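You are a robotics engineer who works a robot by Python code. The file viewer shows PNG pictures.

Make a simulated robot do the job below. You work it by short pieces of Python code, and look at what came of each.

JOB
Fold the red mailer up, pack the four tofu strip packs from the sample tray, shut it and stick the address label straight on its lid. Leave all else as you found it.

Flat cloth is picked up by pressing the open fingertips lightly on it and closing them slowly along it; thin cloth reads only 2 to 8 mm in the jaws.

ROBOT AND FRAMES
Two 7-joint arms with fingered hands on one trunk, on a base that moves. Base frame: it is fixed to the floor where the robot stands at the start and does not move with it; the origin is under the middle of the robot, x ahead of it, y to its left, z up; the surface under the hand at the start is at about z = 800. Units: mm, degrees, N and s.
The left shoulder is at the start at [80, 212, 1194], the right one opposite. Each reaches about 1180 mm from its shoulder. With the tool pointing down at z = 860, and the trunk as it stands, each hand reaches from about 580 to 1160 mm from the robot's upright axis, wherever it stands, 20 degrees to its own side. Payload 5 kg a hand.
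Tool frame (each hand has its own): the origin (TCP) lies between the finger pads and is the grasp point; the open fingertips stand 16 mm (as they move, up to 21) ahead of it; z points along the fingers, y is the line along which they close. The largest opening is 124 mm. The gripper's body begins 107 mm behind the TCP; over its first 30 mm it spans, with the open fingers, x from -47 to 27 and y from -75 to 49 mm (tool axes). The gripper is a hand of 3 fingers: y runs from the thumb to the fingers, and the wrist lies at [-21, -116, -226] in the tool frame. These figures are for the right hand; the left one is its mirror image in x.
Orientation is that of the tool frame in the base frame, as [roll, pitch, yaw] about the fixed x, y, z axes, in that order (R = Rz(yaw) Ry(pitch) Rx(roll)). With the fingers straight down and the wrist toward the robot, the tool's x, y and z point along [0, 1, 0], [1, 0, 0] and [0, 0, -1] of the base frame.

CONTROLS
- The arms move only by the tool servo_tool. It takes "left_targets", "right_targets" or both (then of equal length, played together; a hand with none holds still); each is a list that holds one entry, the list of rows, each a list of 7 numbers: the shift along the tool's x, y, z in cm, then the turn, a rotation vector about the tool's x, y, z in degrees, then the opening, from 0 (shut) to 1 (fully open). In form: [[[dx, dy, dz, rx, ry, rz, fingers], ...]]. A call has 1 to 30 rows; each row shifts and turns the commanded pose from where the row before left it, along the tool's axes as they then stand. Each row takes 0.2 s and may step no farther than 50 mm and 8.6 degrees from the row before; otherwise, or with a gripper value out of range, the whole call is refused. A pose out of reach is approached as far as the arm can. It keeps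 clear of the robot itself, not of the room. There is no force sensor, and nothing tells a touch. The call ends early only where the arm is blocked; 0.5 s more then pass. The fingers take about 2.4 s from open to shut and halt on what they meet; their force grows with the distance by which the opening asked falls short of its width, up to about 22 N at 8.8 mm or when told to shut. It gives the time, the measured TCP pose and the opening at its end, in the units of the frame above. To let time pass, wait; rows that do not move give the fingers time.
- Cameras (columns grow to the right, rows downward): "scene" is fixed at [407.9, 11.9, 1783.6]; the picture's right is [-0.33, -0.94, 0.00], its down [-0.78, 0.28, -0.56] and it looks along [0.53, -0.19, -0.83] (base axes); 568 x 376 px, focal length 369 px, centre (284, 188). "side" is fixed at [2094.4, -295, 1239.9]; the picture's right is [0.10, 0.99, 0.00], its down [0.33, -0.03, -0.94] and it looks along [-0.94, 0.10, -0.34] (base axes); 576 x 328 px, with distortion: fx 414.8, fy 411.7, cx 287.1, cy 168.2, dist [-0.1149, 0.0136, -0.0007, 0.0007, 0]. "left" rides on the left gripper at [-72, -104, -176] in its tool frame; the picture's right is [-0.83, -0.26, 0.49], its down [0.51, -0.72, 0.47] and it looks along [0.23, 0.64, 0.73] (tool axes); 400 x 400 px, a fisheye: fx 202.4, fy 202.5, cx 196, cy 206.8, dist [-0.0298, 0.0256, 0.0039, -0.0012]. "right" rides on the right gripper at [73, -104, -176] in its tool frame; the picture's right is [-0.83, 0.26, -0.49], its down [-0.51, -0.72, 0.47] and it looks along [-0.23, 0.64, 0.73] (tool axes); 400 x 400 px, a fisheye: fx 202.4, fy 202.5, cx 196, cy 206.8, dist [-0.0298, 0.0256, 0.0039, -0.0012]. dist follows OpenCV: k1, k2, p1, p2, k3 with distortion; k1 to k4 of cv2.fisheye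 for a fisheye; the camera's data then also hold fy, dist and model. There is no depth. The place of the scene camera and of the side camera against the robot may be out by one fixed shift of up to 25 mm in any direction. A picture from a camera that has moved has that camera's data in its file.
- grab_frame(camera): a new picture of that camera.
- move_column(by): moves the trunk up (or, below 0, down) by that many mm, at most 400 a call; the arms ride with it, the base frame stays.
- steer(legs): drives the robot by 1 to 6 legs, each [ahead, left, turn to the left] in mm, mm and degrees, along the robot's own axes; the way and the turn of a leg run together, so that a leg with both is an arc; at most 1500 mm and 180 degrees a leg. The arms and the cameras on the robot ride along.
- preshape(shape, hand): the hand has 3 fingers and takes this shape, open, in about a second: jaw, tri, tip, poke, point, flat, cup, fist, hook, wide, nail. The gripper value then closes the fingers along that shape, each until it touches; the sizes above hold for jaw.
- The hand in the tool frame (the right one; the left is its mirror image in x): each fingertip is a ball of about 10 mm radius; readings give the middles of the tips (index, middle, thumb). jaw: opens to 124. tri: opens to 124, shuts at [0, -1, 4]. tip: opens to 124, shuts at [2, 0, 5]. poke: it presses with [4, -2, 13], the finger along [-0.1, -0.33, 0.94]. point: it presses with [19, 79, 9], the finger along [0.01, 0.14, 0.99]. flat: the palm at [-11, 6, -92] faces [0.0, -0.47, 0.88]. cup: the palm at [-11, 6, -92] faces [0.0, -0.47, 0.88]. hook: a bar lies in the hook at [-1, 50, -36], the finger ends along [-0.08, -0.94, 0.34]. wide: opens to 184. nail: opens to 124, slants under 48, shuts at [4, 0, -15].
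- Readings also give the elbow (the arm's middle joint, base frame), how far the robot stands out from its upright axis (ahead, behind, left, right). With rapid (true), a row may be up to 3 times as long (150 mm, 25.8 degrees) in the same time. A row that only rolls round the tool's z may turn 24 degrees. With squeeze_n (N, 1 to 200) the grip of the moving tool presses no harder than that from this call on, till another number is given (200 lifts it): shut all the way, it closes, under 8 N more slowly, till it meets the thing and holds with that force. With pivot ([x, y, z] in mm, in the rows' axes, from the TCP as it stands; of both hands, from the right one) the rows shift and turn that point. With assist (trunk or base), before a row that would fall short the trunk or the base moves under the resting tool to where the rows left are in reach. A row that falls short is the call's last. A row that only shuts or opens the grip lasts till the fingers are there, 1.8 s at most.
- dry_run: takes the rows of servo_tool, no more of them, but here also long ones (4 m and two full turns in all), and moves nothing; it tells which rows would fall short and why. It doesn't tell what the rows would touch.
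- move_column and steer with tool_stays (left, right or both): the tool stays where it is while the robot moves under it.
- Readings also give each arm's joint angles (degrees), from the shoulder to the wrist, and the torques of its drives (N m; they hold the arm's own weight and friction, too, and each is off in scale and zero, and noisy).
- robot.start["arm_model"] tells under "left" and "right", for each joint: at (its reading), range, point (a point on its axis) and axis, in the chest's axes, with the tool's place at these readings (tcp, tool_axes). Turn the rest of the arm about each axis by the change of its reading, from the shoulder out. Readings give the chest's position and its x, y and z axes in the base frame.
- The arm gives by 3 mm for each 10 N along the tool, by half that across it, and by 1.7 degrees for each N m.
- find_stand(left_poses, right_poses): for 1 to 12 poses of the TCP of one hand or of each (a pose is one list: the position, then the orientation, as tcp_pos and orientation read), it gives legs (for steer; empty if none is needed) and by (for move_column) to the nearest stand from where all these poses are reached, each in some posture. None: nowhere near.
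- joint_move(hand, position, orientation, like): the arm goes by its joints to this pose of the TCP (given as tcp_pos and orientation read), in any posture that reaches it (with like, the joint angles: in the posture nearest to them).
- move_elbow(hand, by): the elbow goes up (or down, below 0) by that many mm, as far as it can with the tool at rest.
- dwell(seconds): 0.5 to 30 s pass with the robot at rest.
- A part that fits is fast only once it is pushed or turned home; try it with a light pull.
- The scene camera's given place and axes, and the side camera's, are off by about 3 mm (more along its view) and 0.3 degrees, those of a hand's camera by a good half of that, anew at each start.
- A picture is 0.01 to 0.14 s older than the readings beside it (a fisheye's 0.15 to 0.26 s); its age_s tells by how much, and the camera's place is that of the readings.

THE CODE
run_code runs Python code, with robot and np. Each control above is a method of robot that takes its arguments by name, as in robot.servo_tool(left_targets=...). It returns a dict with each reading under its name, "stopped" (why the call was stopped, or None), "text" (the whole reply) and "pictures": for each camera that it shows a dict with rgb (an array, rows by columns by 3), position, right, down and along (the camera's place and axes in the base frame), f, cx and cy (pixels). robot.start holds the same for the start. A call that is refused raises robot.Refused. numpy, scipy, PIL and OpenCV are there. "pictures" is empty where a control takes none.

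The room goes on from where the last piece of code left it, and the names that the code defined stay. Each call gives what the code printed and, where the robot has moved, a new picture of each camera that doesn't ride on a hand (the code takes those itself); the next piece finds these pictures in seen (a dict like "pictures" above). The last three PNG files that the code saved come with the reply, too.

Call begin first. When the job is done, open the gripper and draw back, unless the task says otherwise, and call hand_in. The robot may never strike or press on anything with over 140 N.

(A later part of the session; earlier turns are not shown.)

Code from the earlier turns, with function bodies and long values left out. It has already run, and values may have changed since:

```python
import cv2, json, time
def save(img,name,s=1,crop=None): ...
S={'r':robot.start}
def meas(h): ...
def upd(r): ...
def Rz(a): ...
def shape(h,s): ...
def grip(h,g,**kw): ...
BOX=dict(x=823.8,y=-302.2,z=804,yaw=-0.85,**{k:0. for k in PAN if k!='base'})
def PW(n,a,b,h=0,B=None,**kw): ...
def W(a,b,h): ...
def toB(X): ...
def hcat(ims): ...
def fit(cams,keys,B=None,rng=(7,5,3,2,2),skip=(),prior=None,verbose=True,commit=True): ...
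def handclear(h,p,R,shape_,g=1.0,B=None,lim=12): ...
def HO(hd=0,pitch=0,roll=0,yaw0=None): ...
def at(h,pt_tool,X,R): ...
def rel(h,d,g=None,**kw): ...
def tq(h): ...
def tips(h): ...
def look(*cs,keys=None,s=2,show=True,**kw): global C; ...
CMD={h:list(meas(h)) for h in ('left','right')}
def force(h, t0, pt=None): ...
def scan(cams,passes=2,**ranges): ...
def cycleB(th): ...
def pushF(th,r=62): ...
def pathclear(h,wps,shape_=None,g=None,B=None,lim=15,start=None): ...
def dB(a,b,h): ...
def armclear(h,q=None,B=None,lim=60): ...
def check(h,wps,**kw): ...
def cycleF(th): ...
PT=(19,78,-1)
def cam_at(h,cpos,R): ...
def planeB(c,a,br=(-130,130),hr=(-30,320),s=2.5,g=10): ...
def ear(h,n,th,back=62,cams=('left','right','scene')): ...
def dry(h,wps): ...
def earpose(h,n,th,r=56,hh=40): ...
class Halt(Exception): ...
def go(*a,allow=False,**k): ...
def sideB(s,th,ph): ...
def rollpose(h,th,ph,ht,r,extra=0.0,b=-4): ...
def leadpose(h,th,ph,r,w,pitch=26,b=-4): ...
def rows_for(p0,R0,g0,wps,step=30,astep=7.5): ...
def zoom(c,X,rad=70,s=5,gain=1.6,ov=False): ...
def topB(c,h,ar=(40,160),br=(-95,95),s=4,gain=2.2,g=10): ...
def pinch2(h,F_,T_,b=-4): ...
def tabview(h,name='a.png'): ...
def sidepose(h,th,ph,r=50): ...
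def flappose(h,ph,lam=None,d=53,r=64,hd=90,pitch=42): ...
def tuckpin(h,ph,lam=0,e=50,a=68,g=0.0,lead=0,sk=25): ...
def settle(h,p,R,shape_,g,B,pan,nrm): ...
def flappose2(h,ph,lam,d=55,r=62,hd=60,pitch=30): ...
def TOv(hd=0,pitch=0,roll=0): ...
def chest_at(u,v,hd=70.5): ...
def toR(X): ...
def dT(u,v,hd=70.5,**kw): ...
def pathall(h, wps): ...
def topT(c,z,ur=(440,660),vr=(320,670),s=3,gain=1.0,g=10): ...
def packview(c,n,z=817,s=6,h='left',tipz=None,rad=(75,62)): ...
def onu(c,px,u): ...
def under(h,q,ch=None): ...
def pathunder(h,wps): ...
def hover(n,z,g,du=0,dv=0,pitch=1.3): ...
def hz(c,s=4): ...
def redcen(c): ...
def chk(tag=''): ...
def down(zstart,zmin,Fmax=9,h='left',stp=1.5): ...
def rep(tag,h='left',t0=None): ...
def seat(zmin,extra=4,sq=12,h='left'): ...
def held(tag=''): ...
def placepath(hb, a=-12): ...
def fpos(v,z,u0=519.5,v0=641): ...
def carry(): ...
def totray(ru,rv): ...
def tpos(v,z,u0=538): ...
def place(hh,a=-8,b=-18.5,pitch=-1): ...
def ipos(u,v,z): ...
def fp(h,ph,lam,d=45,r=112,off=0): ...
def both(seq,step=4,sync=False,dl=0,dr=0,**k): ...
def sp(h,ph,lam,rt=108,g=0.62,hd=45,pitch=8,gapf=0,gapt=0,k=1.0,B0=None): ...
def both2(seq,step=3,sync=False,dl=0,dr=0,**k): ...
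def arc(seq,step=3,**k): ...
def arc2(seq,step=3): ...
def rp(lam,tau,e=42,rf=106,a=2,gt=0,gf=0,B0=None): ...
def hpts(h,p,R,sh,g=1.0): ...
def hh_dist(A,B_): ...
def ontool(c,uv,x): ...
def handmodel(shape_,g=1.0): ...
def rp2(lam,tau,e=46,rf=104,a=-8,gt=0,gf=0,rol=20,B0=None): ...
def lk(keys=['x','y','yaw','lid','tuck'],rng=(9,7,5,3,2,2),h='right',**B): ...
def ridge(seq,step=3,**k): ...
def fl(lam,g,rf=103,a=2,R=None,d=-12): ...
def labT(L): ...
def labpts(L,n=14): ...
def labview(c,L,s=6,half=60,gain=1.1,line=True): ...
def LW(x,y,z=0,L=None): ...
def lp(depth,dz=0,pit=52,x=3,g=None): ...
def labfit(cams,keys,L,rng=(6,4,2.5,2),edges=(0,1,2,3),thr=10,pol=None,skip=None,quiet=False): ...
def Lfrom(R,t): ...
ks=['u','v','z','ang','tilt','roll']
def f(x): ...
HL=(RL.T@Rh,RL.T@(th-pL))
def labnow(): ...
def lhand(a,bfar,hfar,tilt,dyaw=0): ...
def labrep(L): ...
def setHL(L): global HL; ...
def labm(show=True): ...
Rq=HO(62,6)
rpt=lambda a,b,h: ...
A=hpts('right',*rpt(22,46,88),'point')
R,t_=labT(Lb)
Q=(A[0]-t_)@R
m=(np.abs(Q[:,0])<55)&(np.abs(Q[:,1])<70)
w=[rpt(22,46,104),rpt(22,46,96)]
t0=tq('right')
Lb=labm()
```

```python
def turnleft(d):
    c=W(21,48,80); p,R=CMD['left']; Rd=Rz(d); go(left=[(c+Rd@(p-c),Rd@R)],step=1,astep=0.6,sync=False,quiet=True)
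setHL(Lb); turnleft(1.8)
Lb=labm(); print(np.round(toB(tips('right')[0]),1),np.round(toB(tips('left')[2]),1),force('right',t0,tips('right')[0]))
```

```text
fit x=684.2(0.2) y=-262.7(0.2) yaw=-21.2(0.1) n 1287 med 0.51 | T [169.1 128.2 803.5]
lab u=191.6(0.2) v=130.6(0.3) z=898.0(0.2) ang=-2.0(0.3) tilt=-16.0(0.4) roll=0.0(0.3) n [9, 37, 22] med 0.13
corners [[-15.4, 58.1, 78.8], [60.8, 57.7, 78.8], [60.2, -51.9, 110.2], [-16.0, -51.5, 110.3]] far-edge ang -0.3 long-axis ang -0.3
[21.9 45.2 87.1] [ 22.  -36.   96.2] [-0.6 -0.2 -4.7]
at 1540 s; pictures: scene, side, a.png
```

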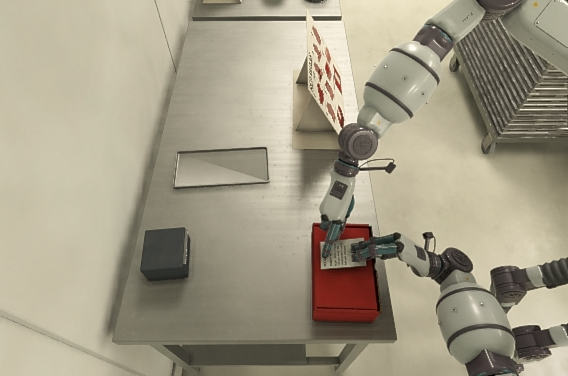

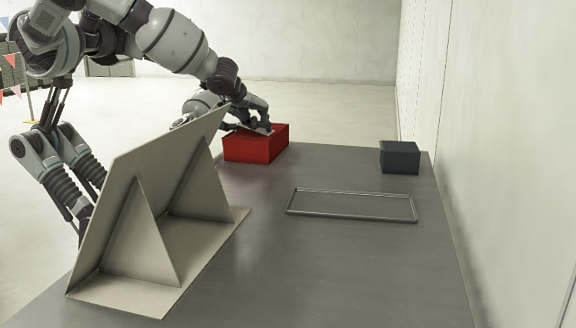

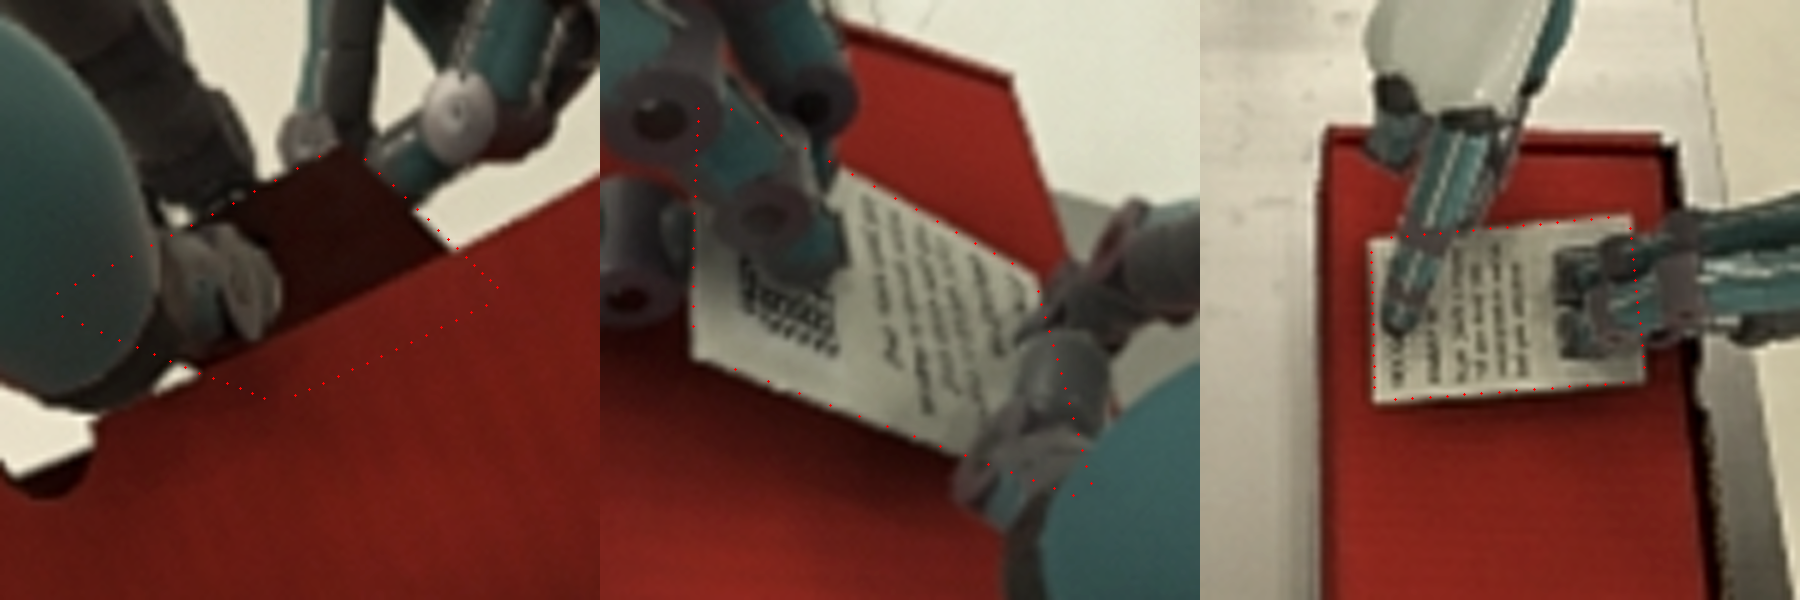

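```python
p,R=CMD['left']; g=13/124
go(left=[(p+np.array([0,0,4.]),R,g)],step=1.5,sync=False,quiet=True); upd(robot.dwell(seconds=0.5))
print(S['r']['left_gripper_width'],np.round([toB(t) for t in tips('left')],1),handclear('left',*meas('left'),'jaw',g,None,15))
look('right','scene','side',show=False); L1=labfit([C['scene'],C['right']],ks,Lb,rng=(4,3,2.5,2)); labrep(L1)
save(hcat([labview(C['right'],L1,5),labview(C['scene'],L1,6,50)]),'a.png')
```

```text
16.2 [[ 29.  -27.8 125. ]
 [  5.6 -28.6 124.3]
 [ 21.9 -39.2  91.9]] {'F': (3.1, 'thumb'), 'lid': (2.6, 'thumb'), 'tuck': (4.6, 'thumb')}
lab u=191.4(0.2) v=130.3(0.2) z=896.4(0.2) ang=-2.1(0.3) tilt=-14.0(0.3) roll=-0.3(0.3) n [38, 32] med 0.11
corners [[-15.5, 58.4, 78.9], [60.7, 57.9, 79.3], [59.9, -52.7, 106.9], [-16.3, -52.2, 106.6]] far-edge ang -0.3 long-axis ang -0.4
at 1542 s; pictures: scene, side, a.png
```

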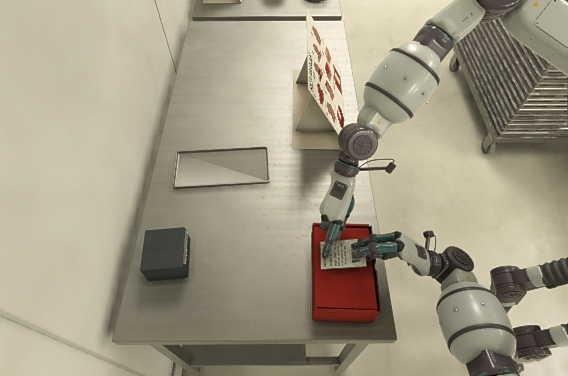

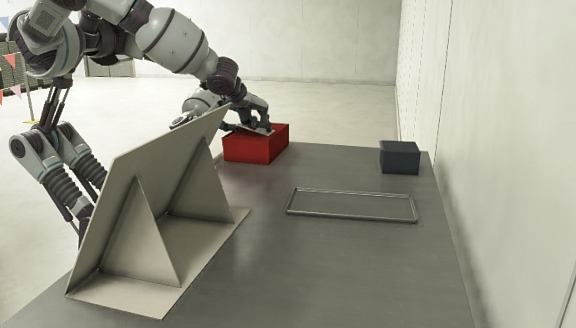

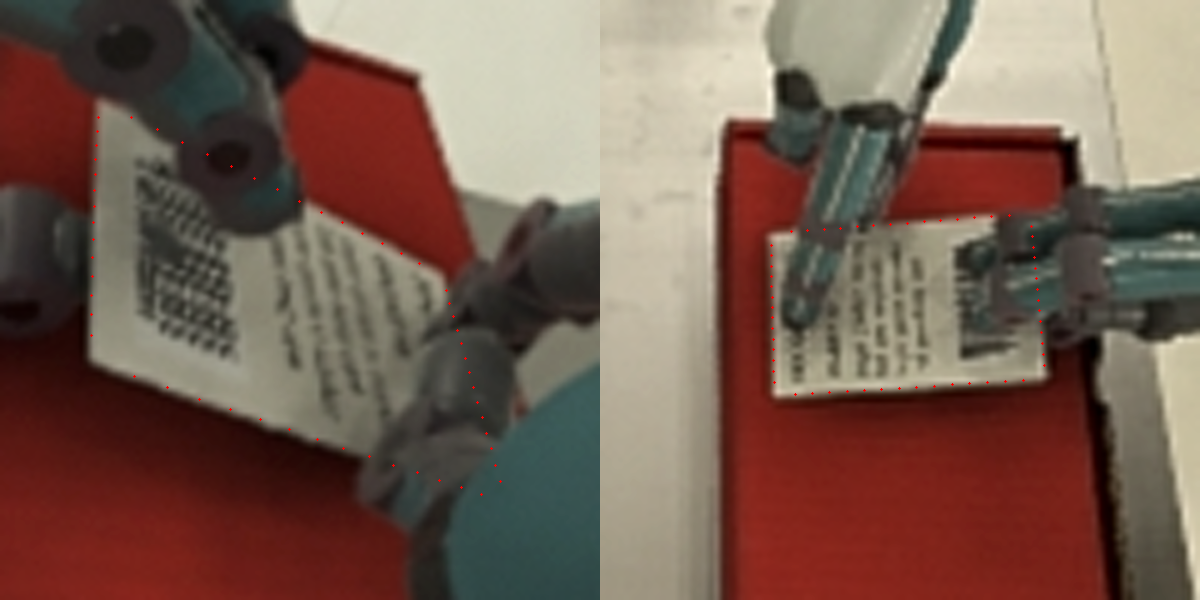

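```python
p,R=CMD['left']; pr,Rr_=CMD['right']
go(left=[(p+dB(0,-18,0.8),R),(p+dB(0,-38,2),R)],right=[(pr+dB(0,0,-0.5),Rr_),(pr+dB(0,0,-2),Rr_)],step=4,sync=False,quiet=True)
look('right','scene','side',show=False); fit([C['right'],C['scene'],C['side']],['x','y','yaw'])
Lf=Lfrom(Rz(BOX['yaw']),W(22,1.5,79))
L1=labfit([C['scene'],C['right']],ks,Lf,rng=(6,4,3,2.5,2)); labrep(L1)
print(np.round(toB(tips('right')[0]),1),force('right',t0,tips('right')[0]))
save(hcat([labview(C['right'],L1,6,70),labview(C['scene'],L1,8,52)]),'a.png')
```

```text
fit x=684.5(0.2) y=-261.5(0.2) yaw=-21.1(0.1) n 1275 med 0.51 | T [169.  129.4 803.5]
lab u=191.7(0.2) v=129.4(0.1) z=881.2(0.2) ang=-1.9(0.3) tilt=1.5(0.4) roll=0.1(0.3) n [53, 39] med 0.16
corners [[-15.0, 57.8, 79.2], [61.2, 57.4, 79.1], [60.5, -56.6, 76.1], [-15.7, -56.1, 76.3]] far-edge ang -0.3 long-axis ang -0.3
[23.1 44.3 84.9] [-0.9  1.  -2.9]
at 1545 s; pictures: scene, side, a.png
```

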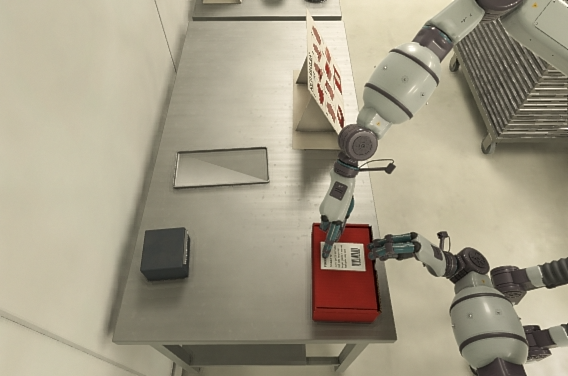

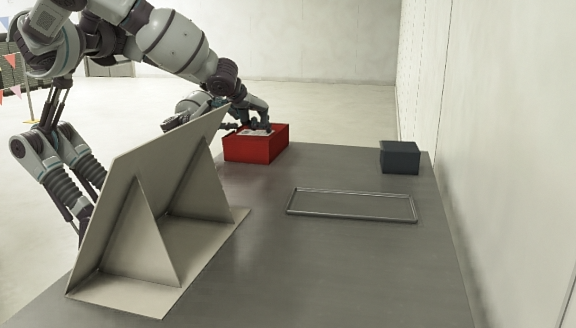

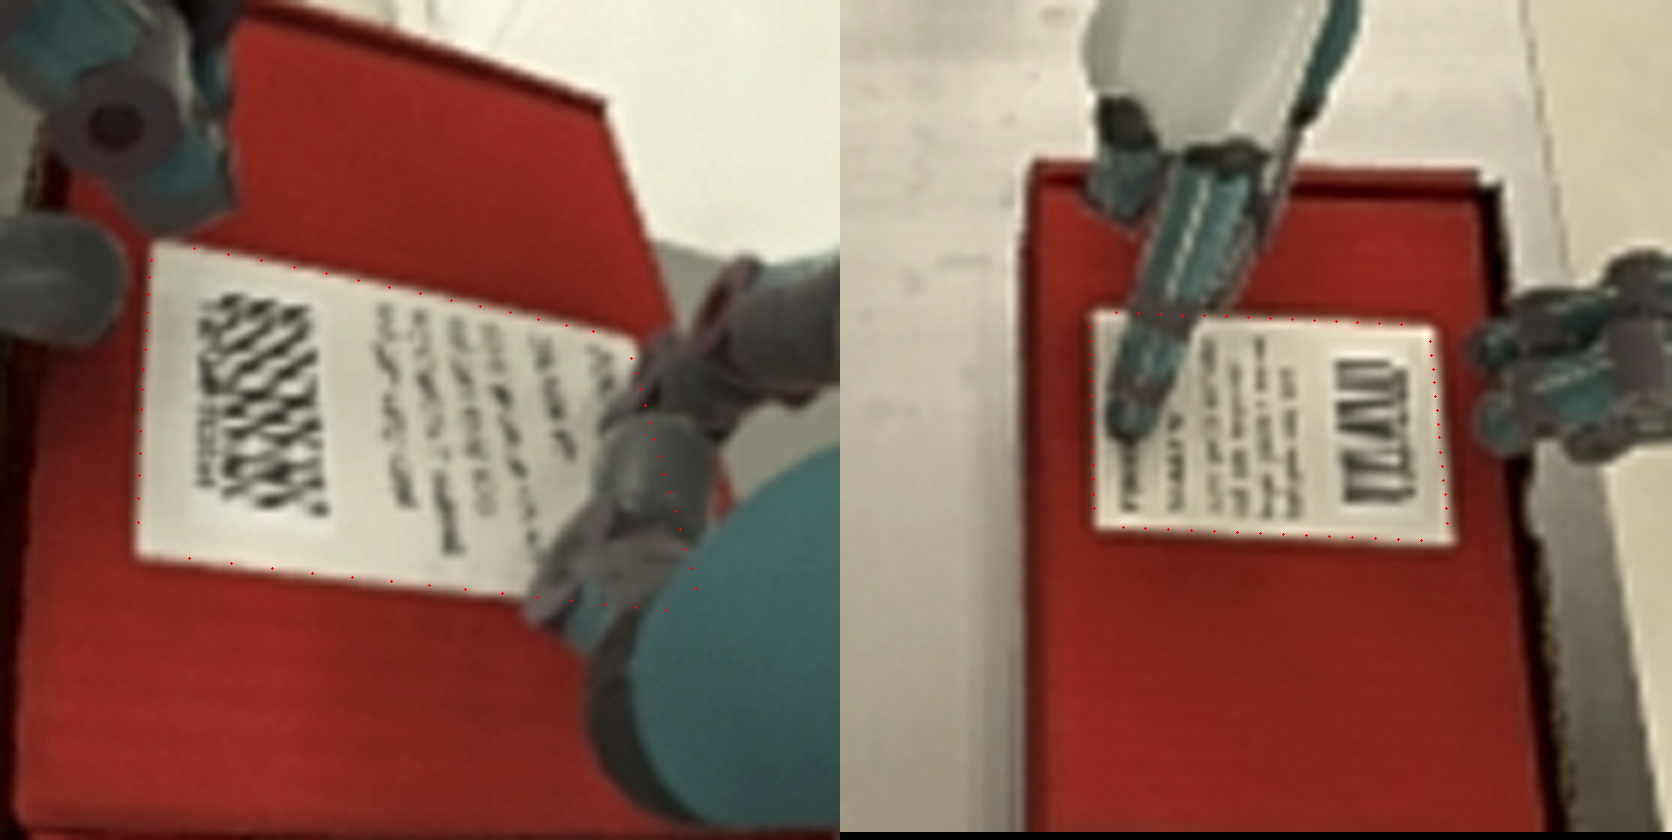

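```python
p,R=CMD['left']
wl=[(p+dB(0,-15,25),R),(W(-60,-90,175),HO(-10,50)),(W(-175,-50,200),HO(-30,20))]; pathall('left',wl)
go(left=wl,step=14,astep=6,quiet=True)
def press(a,b,Fmax=10,hmin=76.0,hold=1.0,start=None):
    hs=86.5-(45-b)*0.022
    if start is None:
        go(right=[rpt(a,b,hs+8)],step=10,sync=False,quiet=True); go(right=[rpt(a,b,hs+2.5)],step=3,sync=False,quiet=True); upd(robot.dwell(seconds=0.5)); t=tq('right'); h=hs+2.5
    else: t,h=start
    while h>hmin:
        h-=2; go(right=[rpt(a,b,h)],step=2,sync=False,quiet=True); F=force('right',t,tips('right')[0])
        if F[2]<-Fmax: break
    upd(robot.dwell(seconds=hold)); print((a,b),'cmd %.1f'%h,'tip',np.round(toB(tips('right')[0]),1),'F',force('right',t,tips('right')[0]))
    go(right=[rpt(a,b,hs+9)],step=5,sync=False,quiet=True)
press(22.5,45,start=(t0,86.0)); press(22.5,1)
look('left','right','scene','side',show=False); fit([C['left'],C['right'],C['scene'],C['side']],['x','y','yaw','lid'])
L1=labfit([C['scene'],C['right'],C['left']],ks,L1,rng=(4,3,2.5,2)); labrep(L1)
save(hcat([labview(C['left'],L1,6,70),labview(C['scene'],L1,8,52)]),'a.png')
```

```text
left arm-box [] room {'card': (413, 'cam'), 'wall': (583, 'fing'), 'disp': (547, 'hand'), 'table': (124, 'hand')} hand-box {'F': (19.5, 'thumbT', 0), 'lid': (19.4, 'thumbT', 0), 'tuck': (20.9, 'thumbT', 0)} | every row is in reach
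(22.5, 45) cmd 78.0 tip [22.3 43.5 82.2] F [ -1.4   0.6 -10.9]
(22.5, 1) cmd 76.0 tip [22.2  1.8 83.1] F [ -1.7   2.2 -11.2]
fit x=683.9(0.1) y=-261.6(0.1) yaw=-21.2(0.1) lid=89.5(0.2) n 1930 med 0.50 | T [168.5 129.1 803.5]
lab u=191.7(0.1) v=128.1(0.1) z=881.5(0.2) ang=-2.3(0.2) tilt=2.0(0.2) roll=0.1(0.3) n [53, 32, 51] med 0.10
corners [[-14.3, 57.1, 80.1], [61.9, 56.3, 79.9], [60.7, -57.6, 75.9], [-15.5, -56.8, 76.0]] far-edge ang -0.6 long-axis ang -0.6
at 1563 s; pictures: scene, side, a.png
```

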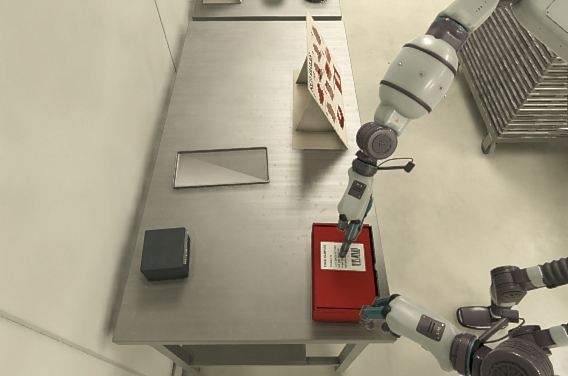

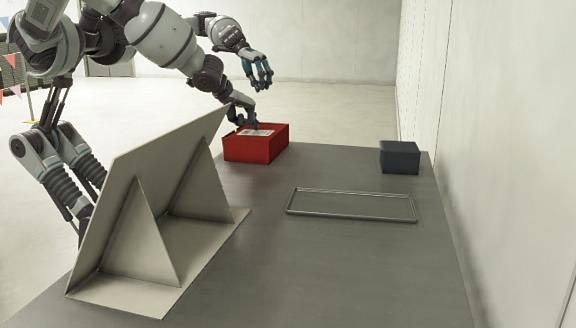

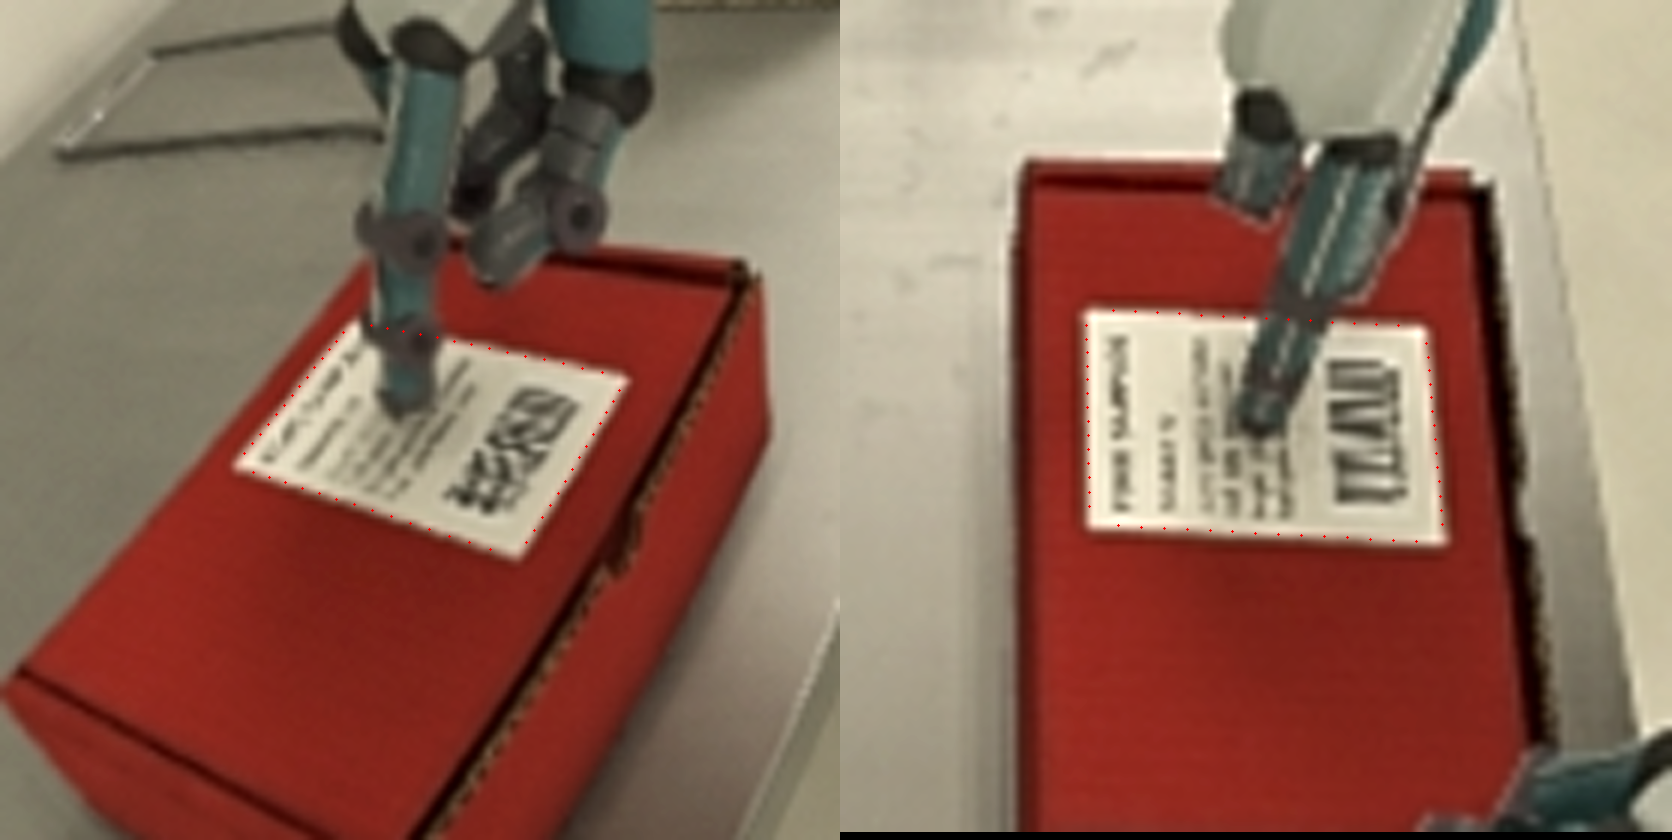

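```python
pts=[(22.5,-43),(-4,-46),(-4,0),(-3,46),(50,46),(50,0),(49,-46)]
print(dry('right',[rpt(a,b,80) for a,b in pts]))
for a,b in pts: press(a,b,Fmax=9,hmin=75,hold=0.7)
look('left','right','scene','side',show=False); fit([C['left'],C['right'],C['scene'],C['side']],['x','y','yaw','lid'])
L1=labfit([C['scene'],C['right'],C['left']],ks,L1,rng=(4,3,2.5,2)); labrep(L1)
save(hcat([labview(C['left'],L1,6,70),labview(C['scene'],L1,8,52)]),'a.png')
```

```text
every row is in reach
(22.5, -43) cmd 77.1 tip [ 21.6 -45.1  81.2] F [-4.6  2.9 -9.2]
(-4, -46) cmd 75.0 tip [ -4.7 -46.2  79.4] F [-1.6  0.3 -9. ]
(-4, 0) cmd 76.0 tip [-4.6 -1.1 81.2] F [ -1.8   2.2 -11.4]
(-3, 46) cmd 79.0 tip [-4.2 45.9 85.5] F [-2.3  1.6 -9.7]
(50, 46) cmd 77.0 tip [49.5 44.8 83.4] F [-0.9  1.3 -9.5]
(50, 0) cmd 76.0 tip [50.  -1.4 82.3] F [ -3.9   2.9 -11.2]
(49, -46) cmd 75.0 tip [ 48.  -46.3  82.4] F [-1.7  1.2 -9.2]
fit x=683.9(0.2) y=-261.5(0.2) yaw=-21.1(0.1) lid=89.1(0.1) n 1954 med 0.50 | T [168.4 129.1 803.5]
lab u=192.1(0.2) v=128.6(0.2) z=881.2(0.2) ang=-2.1(0.3) tilt=1.9(0.2) roll=-0.1(0.3) n [52, 22, 53] med 0.16
corners [[-13.8, 57.4, 79.5], [62.4, 56.6, 79.7], [61.2, -57.3, 75.9], [-15.0, -56.5, 75.8]] far-edge ang -0.6 long-axis ang -0.6
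at 1619 s; pictures: scene, side, a.png
```

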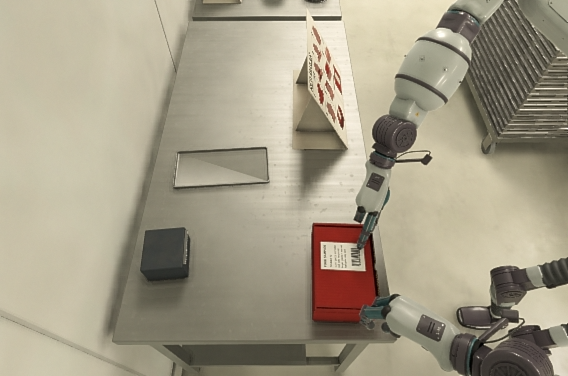

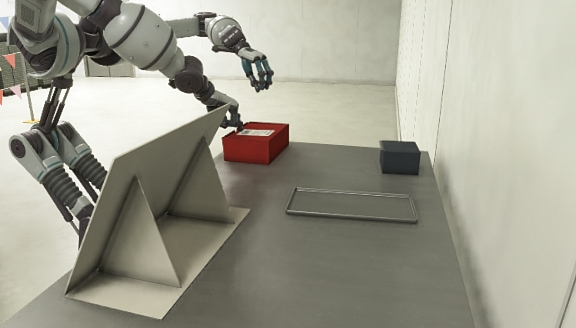

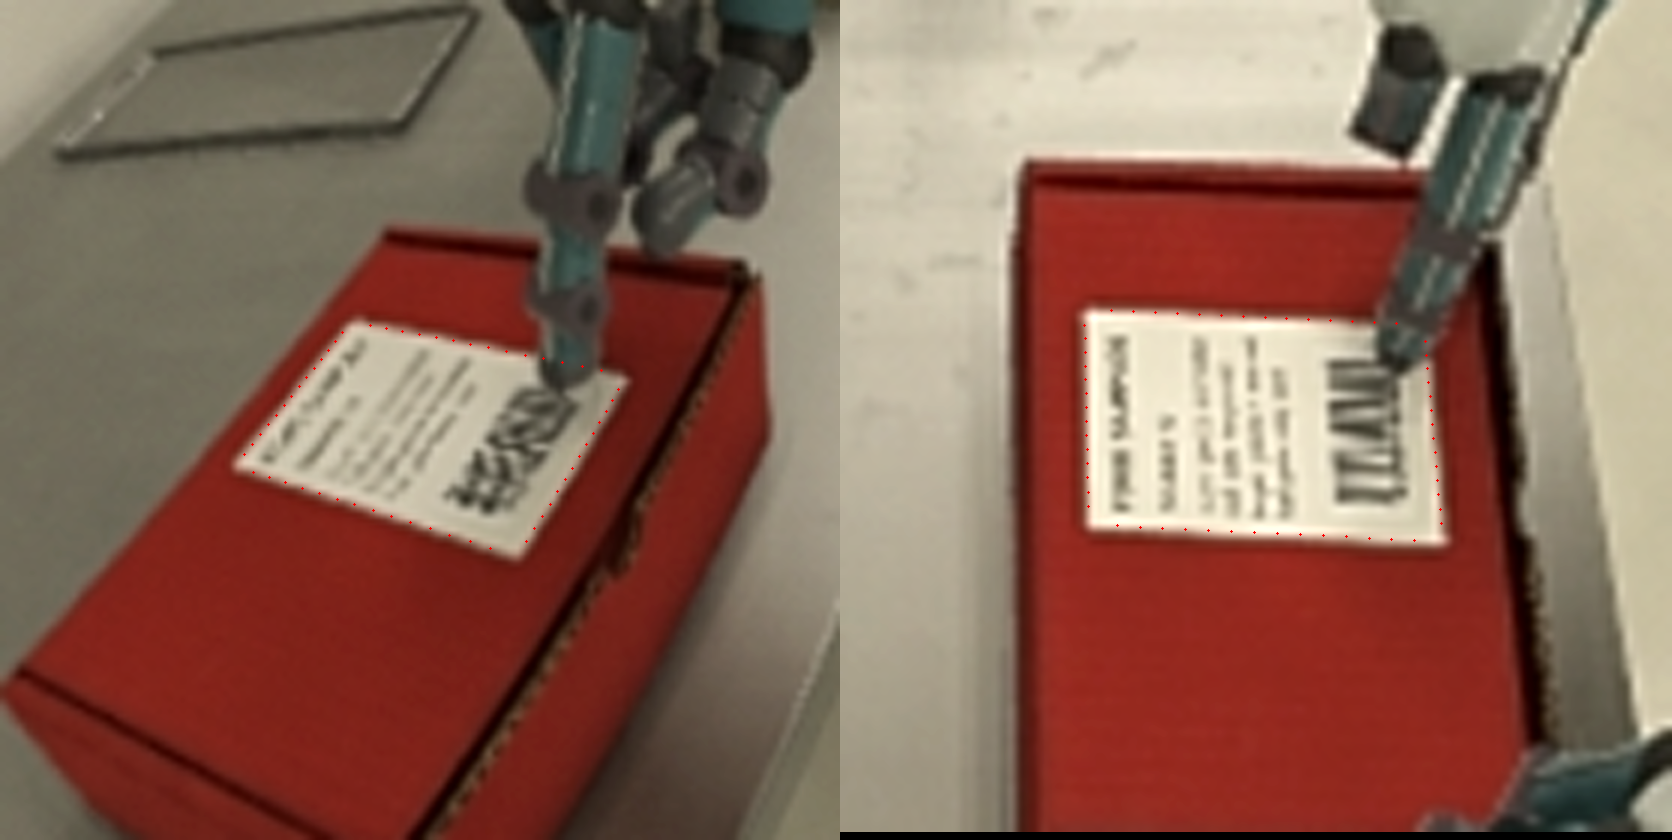

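```python
def relpose():
    look('left','scene','side',show=False); fit([C['left'],C['scene'],C['side']],['x','y','yaw'])
    L=labfit([C['scene'],C['left']],['u','v','ang'],L1,rng=(4,3,2.5,2)); labrep(L); return L
relpose()
go(right=[rpt(49,-46,88)],step=4,sync=False,quiet=True); upd(robot.dwell(seconds=0.5)); t=tq('right')
go(right=[rpt(49,-46,81.5)],step=2,sync=False,quiet=True); print(np.round(toB(tips('right')[0]),1),force('right',t,tips('right')[0]))
go(right=[rpt(42,-46,81.5)],step=1.5,sync=False,quiet=True); print(np.round(toB(tips('right')[0]),1),force('right',t,tips('right')[0]))
go(right=[rpt(42,-46,97)],step=4,sync=False,quiet=True)
L2=relpose()
save(hcat([labview(C['left'],L1,6,70),labview(C['scene'],L1,8,52)]),'a.png')
```

```text
fit x=683.7(0.2) y=-261.7(0.2) yaw=-21.2(0.1) n 1527 med 0.50 | T [168.3 128.9 803.5]
lab u=191.9(0.2) v=128.4(0.2) ang=-2.3(0.3) n [52, 53] med 0.12
corners [[-13.8, 57.6, 79.5], [62.4, 56.8, 79.7], [61.2, -57.2, 75.9], [-15.0, -56.4, 75.8]] far-edge ang -0.6 long-axis ang -0.6
[ 47.1 -44.6  81.8] [ 0.4 -0.5 -2. ]
[ 42.5 -47.6  81.7] [-1.   0.1 -2.6]
fit x=683.7(0.2) y=-261.6(0.2) yaw=-21.3(0.1) n 1526 med 0.50 | T [168.3 129.  803.5]
lab u=191.9(0.2) v=128.4(0.2) ang=-2.3(0.3) n [51, 53] med 0.11
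corners [[-13.9, 57.5, 79.5], [62.3, 56.7, 79.7], [61.2, -57.2, 75.9], [-15.0, -56.5, 75.8]] far-edge ang -0.5 long-axis ang -0.5
at 1625 s; pictures: scene, side, a.png
```

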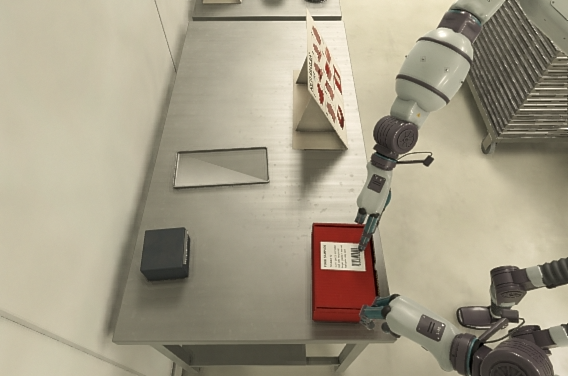

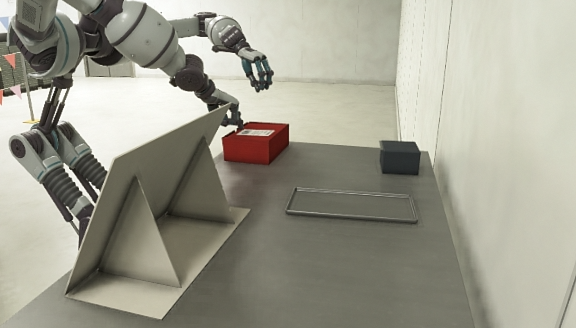

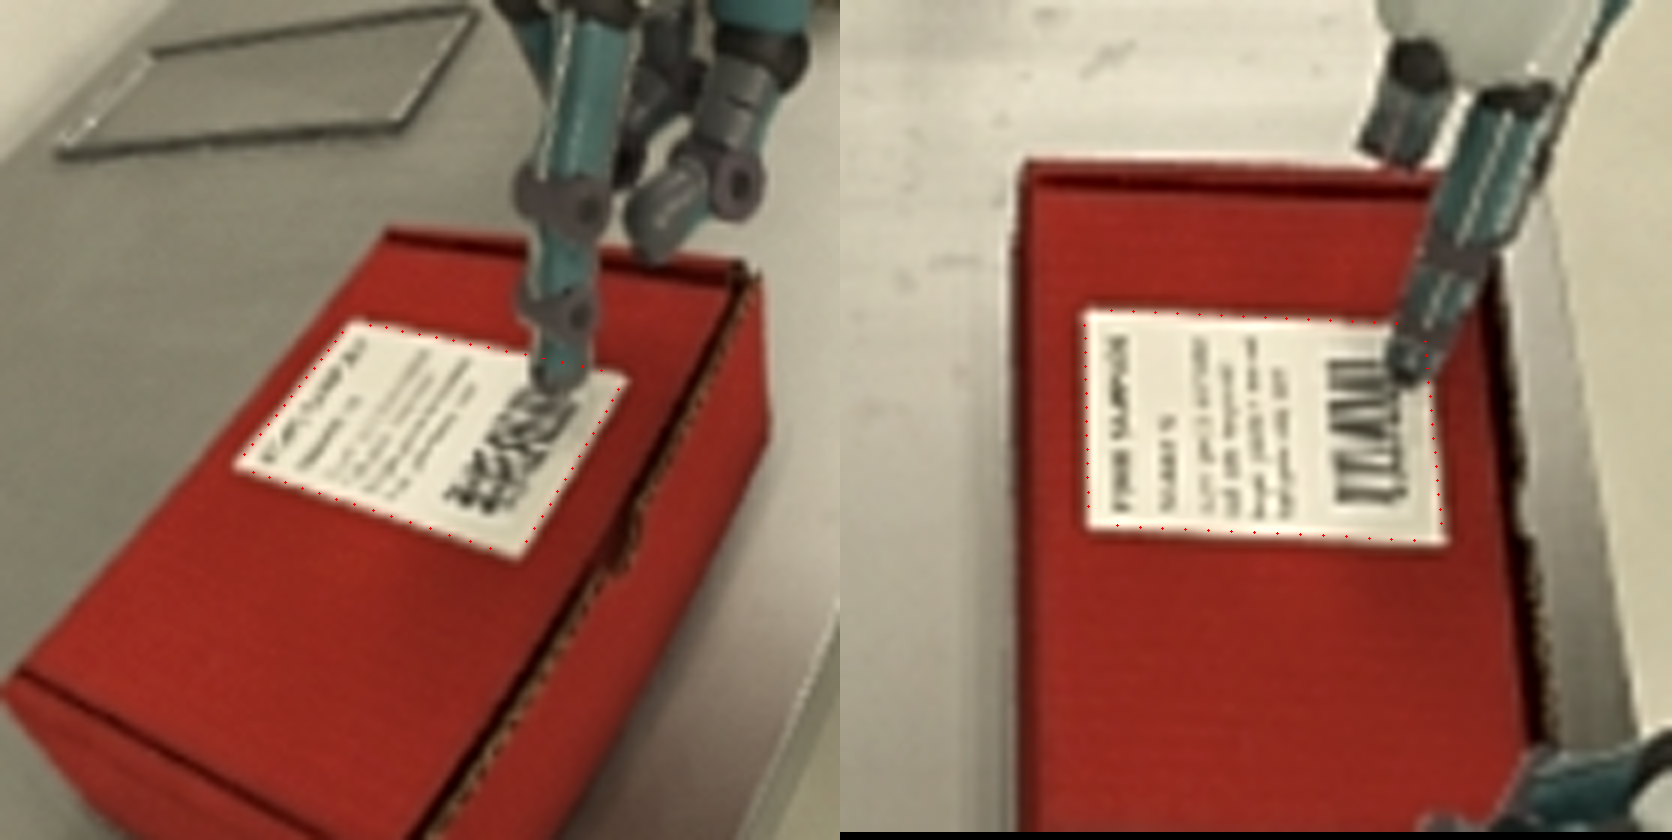

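```python
wr=[rpt(42,-46,150),(W(175,-75,200),HO(35,20))]; pathall('right',wr); go(right=wr,step=14,astep=5,quiet=True)
shape('right','jaw'); print(grip('left',1.0,squeeze_n=200))
upd(robot.dwell(seconds=10))
look('left','right','scene','side',show=False)
fit(list(C.values()),['x','y','yaw','lid'])
L2=labfit([C['scene'],C['left'],C['right']],['u','v','ang'],L1,rng=(4,3,2.5,2)); labrep(L2)
save(hcat([cv2.resize(C['left']['rgb'],None,fx=2.2,fy=2.2,interpolation=cv2.INTER_CUBIC),cv2.resize(C['right']['rgb'],None,fx=2.2,fy=2.2,interpolation=cv2.INTER_CUBIC)]),'a.png')
save(hcat([topB(C['scene'],78,(-135,135),(-100,100),3.3,1.1),topB(C['left'],78,(-135,135),(-100,100),3.3,1.2)]),'b.png')
s0=robot.start['pictures']['scene']['rgb']; s1=C['scene']['rgb']
save(hcat([cv2.resize(x[0:376,90:420],None,fx=1.8,fy=1.8,interpolation=cv2.INTER_CUBIC) for x in (s0,s1,((s0.astype(int)+s1)//2).astype(np.uint8))]),'c.png')
```

```text
right arm-box [] room {'card': (245, 'wrist'), 'wall': (618, 'fing'), 'disp': (496, 'hand'), 'table': (207, 'hand')} hand-box {'F': (37.2, 'indexT', 0), 'lid': (23.4, 'indexT', 0), 'tuck': (35.5, 'indexT', 0), 'pR': (39.1, 'thumb', 0)} | every row is in reach
123.4
fit x=682.0(0.2) y=-261.1(0.2) yaw=-21.4(0.1) lid=89.2(0.2) n 2174 med 0.50 | T [166.5 128.9 803.5]
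lab u=191.7(0.1) v=128.0(0.1) ang=-2.3(0.2) n [56, 56, 56] med 0.19
corners [[-12.5, 57.1, 79.5], [63.7, 56.7, 79.7], [63.0, -57.3, 75.9], [-13.2, -56.8, 75.8]] far-edge ang -0.4 long-axis ang -0.3
at 1642 s; pictures: scene, side, a.png, b.png, c.png
```

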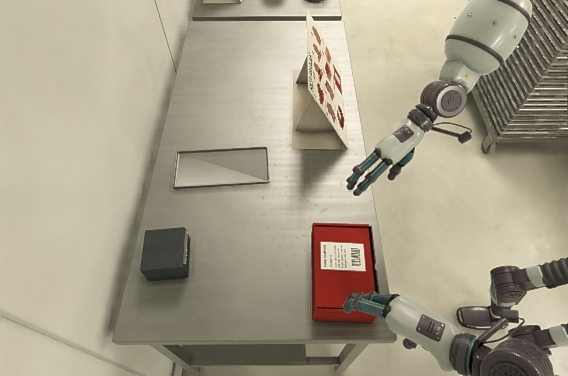

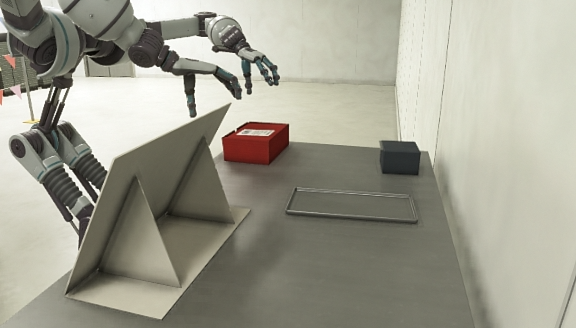

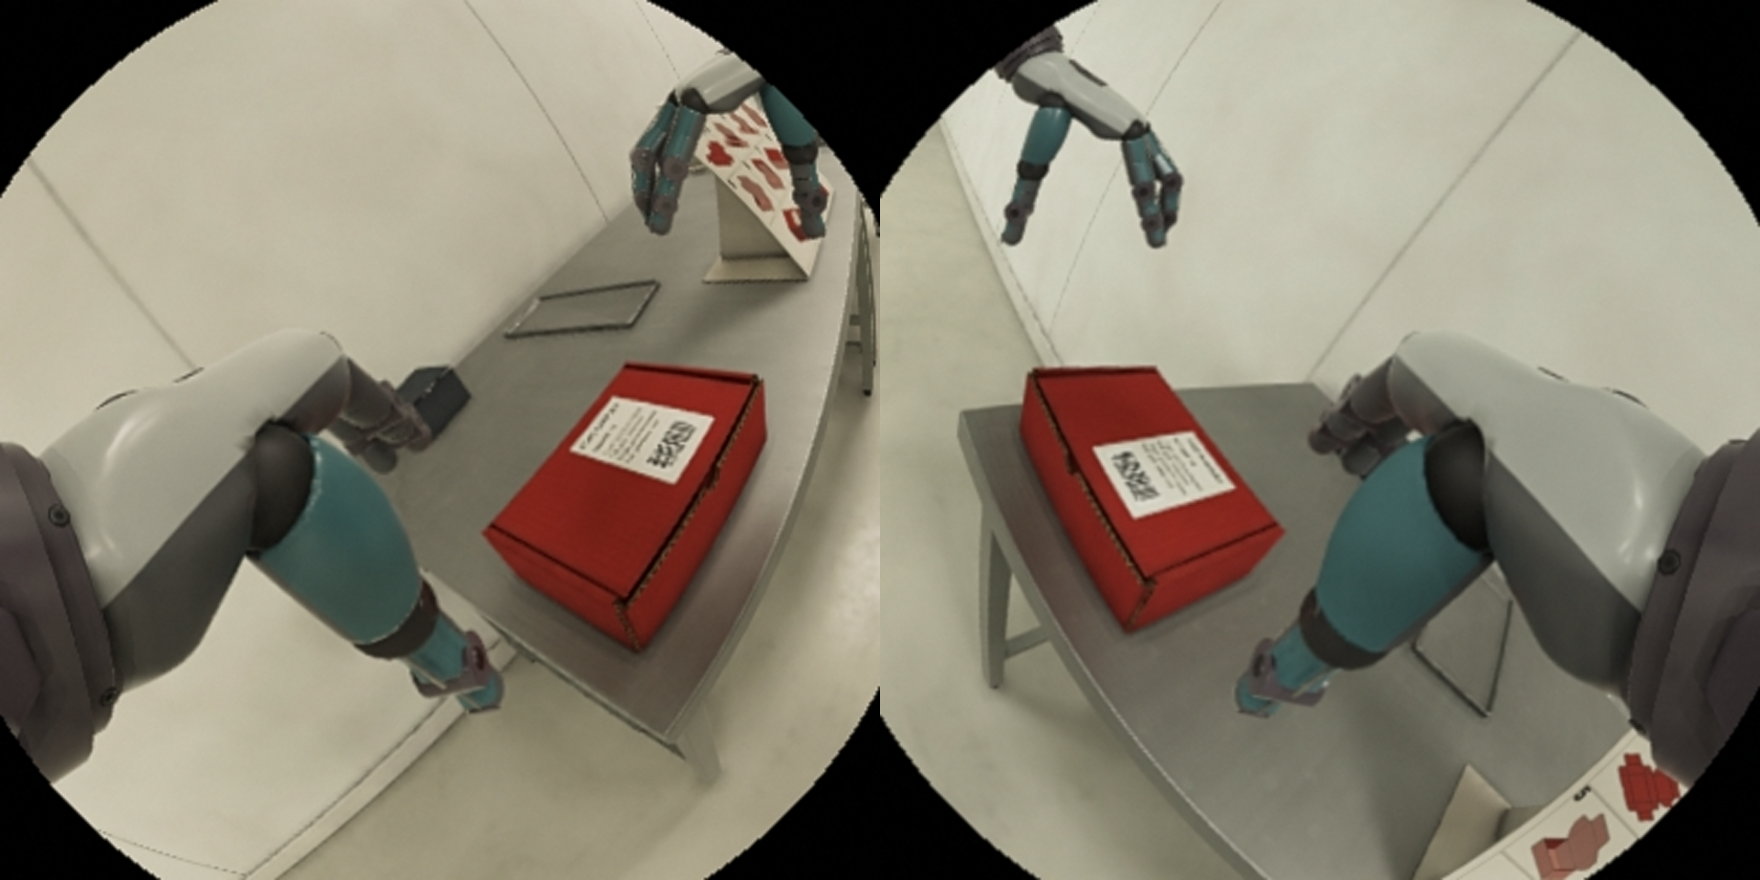

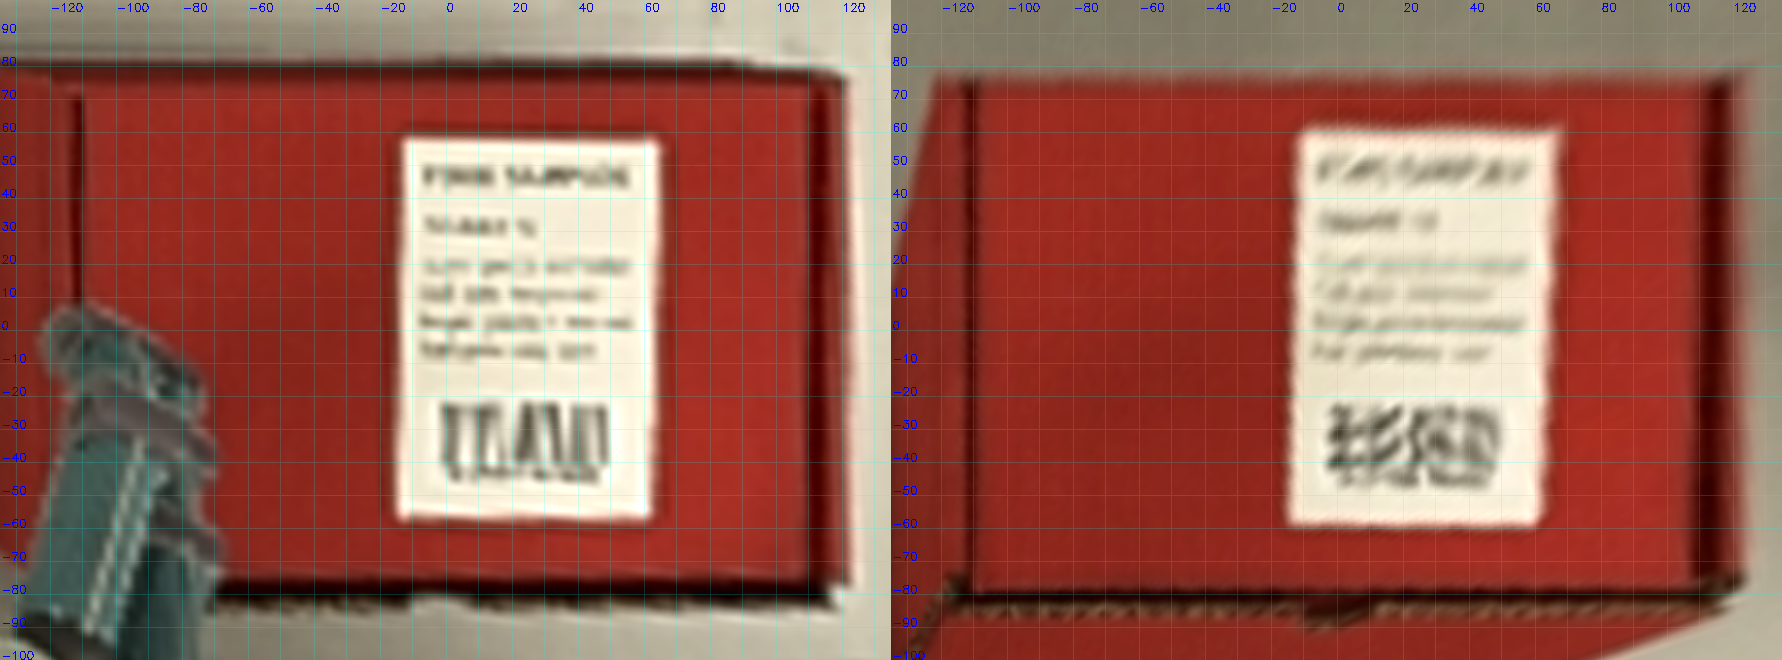

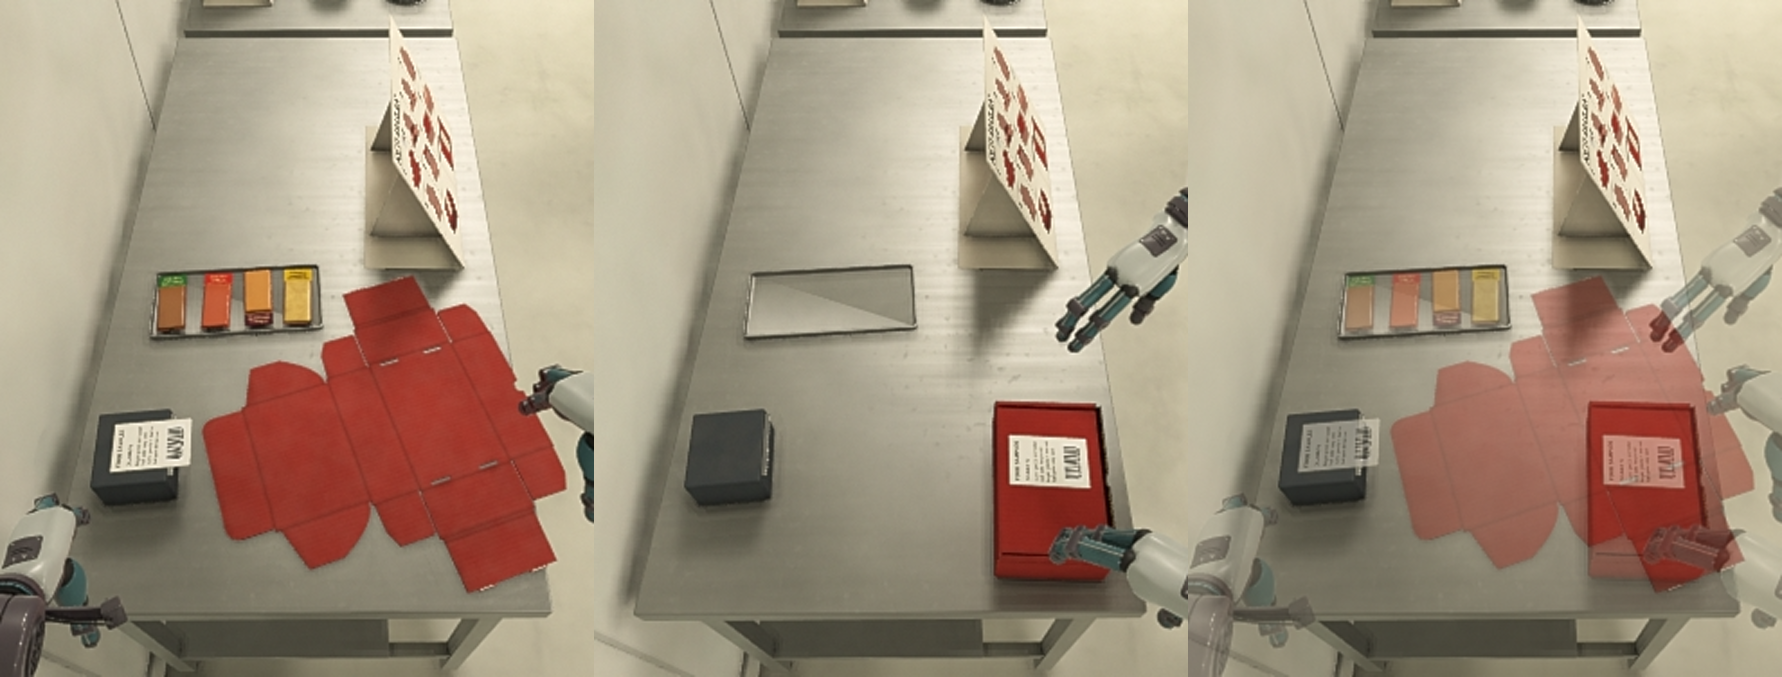

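```python
dT(165,-860); upd(robot.dwell(seconds=15))
look('left','right','scene','side',show=False)
fit([C['scene'],C['side'],C['left'],C['right']],['x','y','yaw','lid'])
print(S['r']['left_gripper_width'],S['r']['right_gripper_width'],toB(meas('left')[0]),toB(meas('right')[0]))
save(hcat([cv2.resize(C['side']['rgb'][100:185,205:305],None,fx=8,fy=8,interpolation=cv2.INTER_CUBIC),cv2.resize(C['scene']['rgb'][215:335,285:405],(680,680),interpolation=cv2.INTER_CUBIC)]),'a.png')
```

```text
base [ 169. -859.] 70.5 []
fit x=683.9(0.2) y=-260.8(0.2) yaw=-21.3(0.1) lid=87.1(0.2) n 2309 med 0.62 | T [168.2 129.8 803.5]
123.5 115.8 [-163.6 -263.7  200.5] [ 185.8 -287.9  200. ]
at 1663 s; pictures: scene, side, a.png
```

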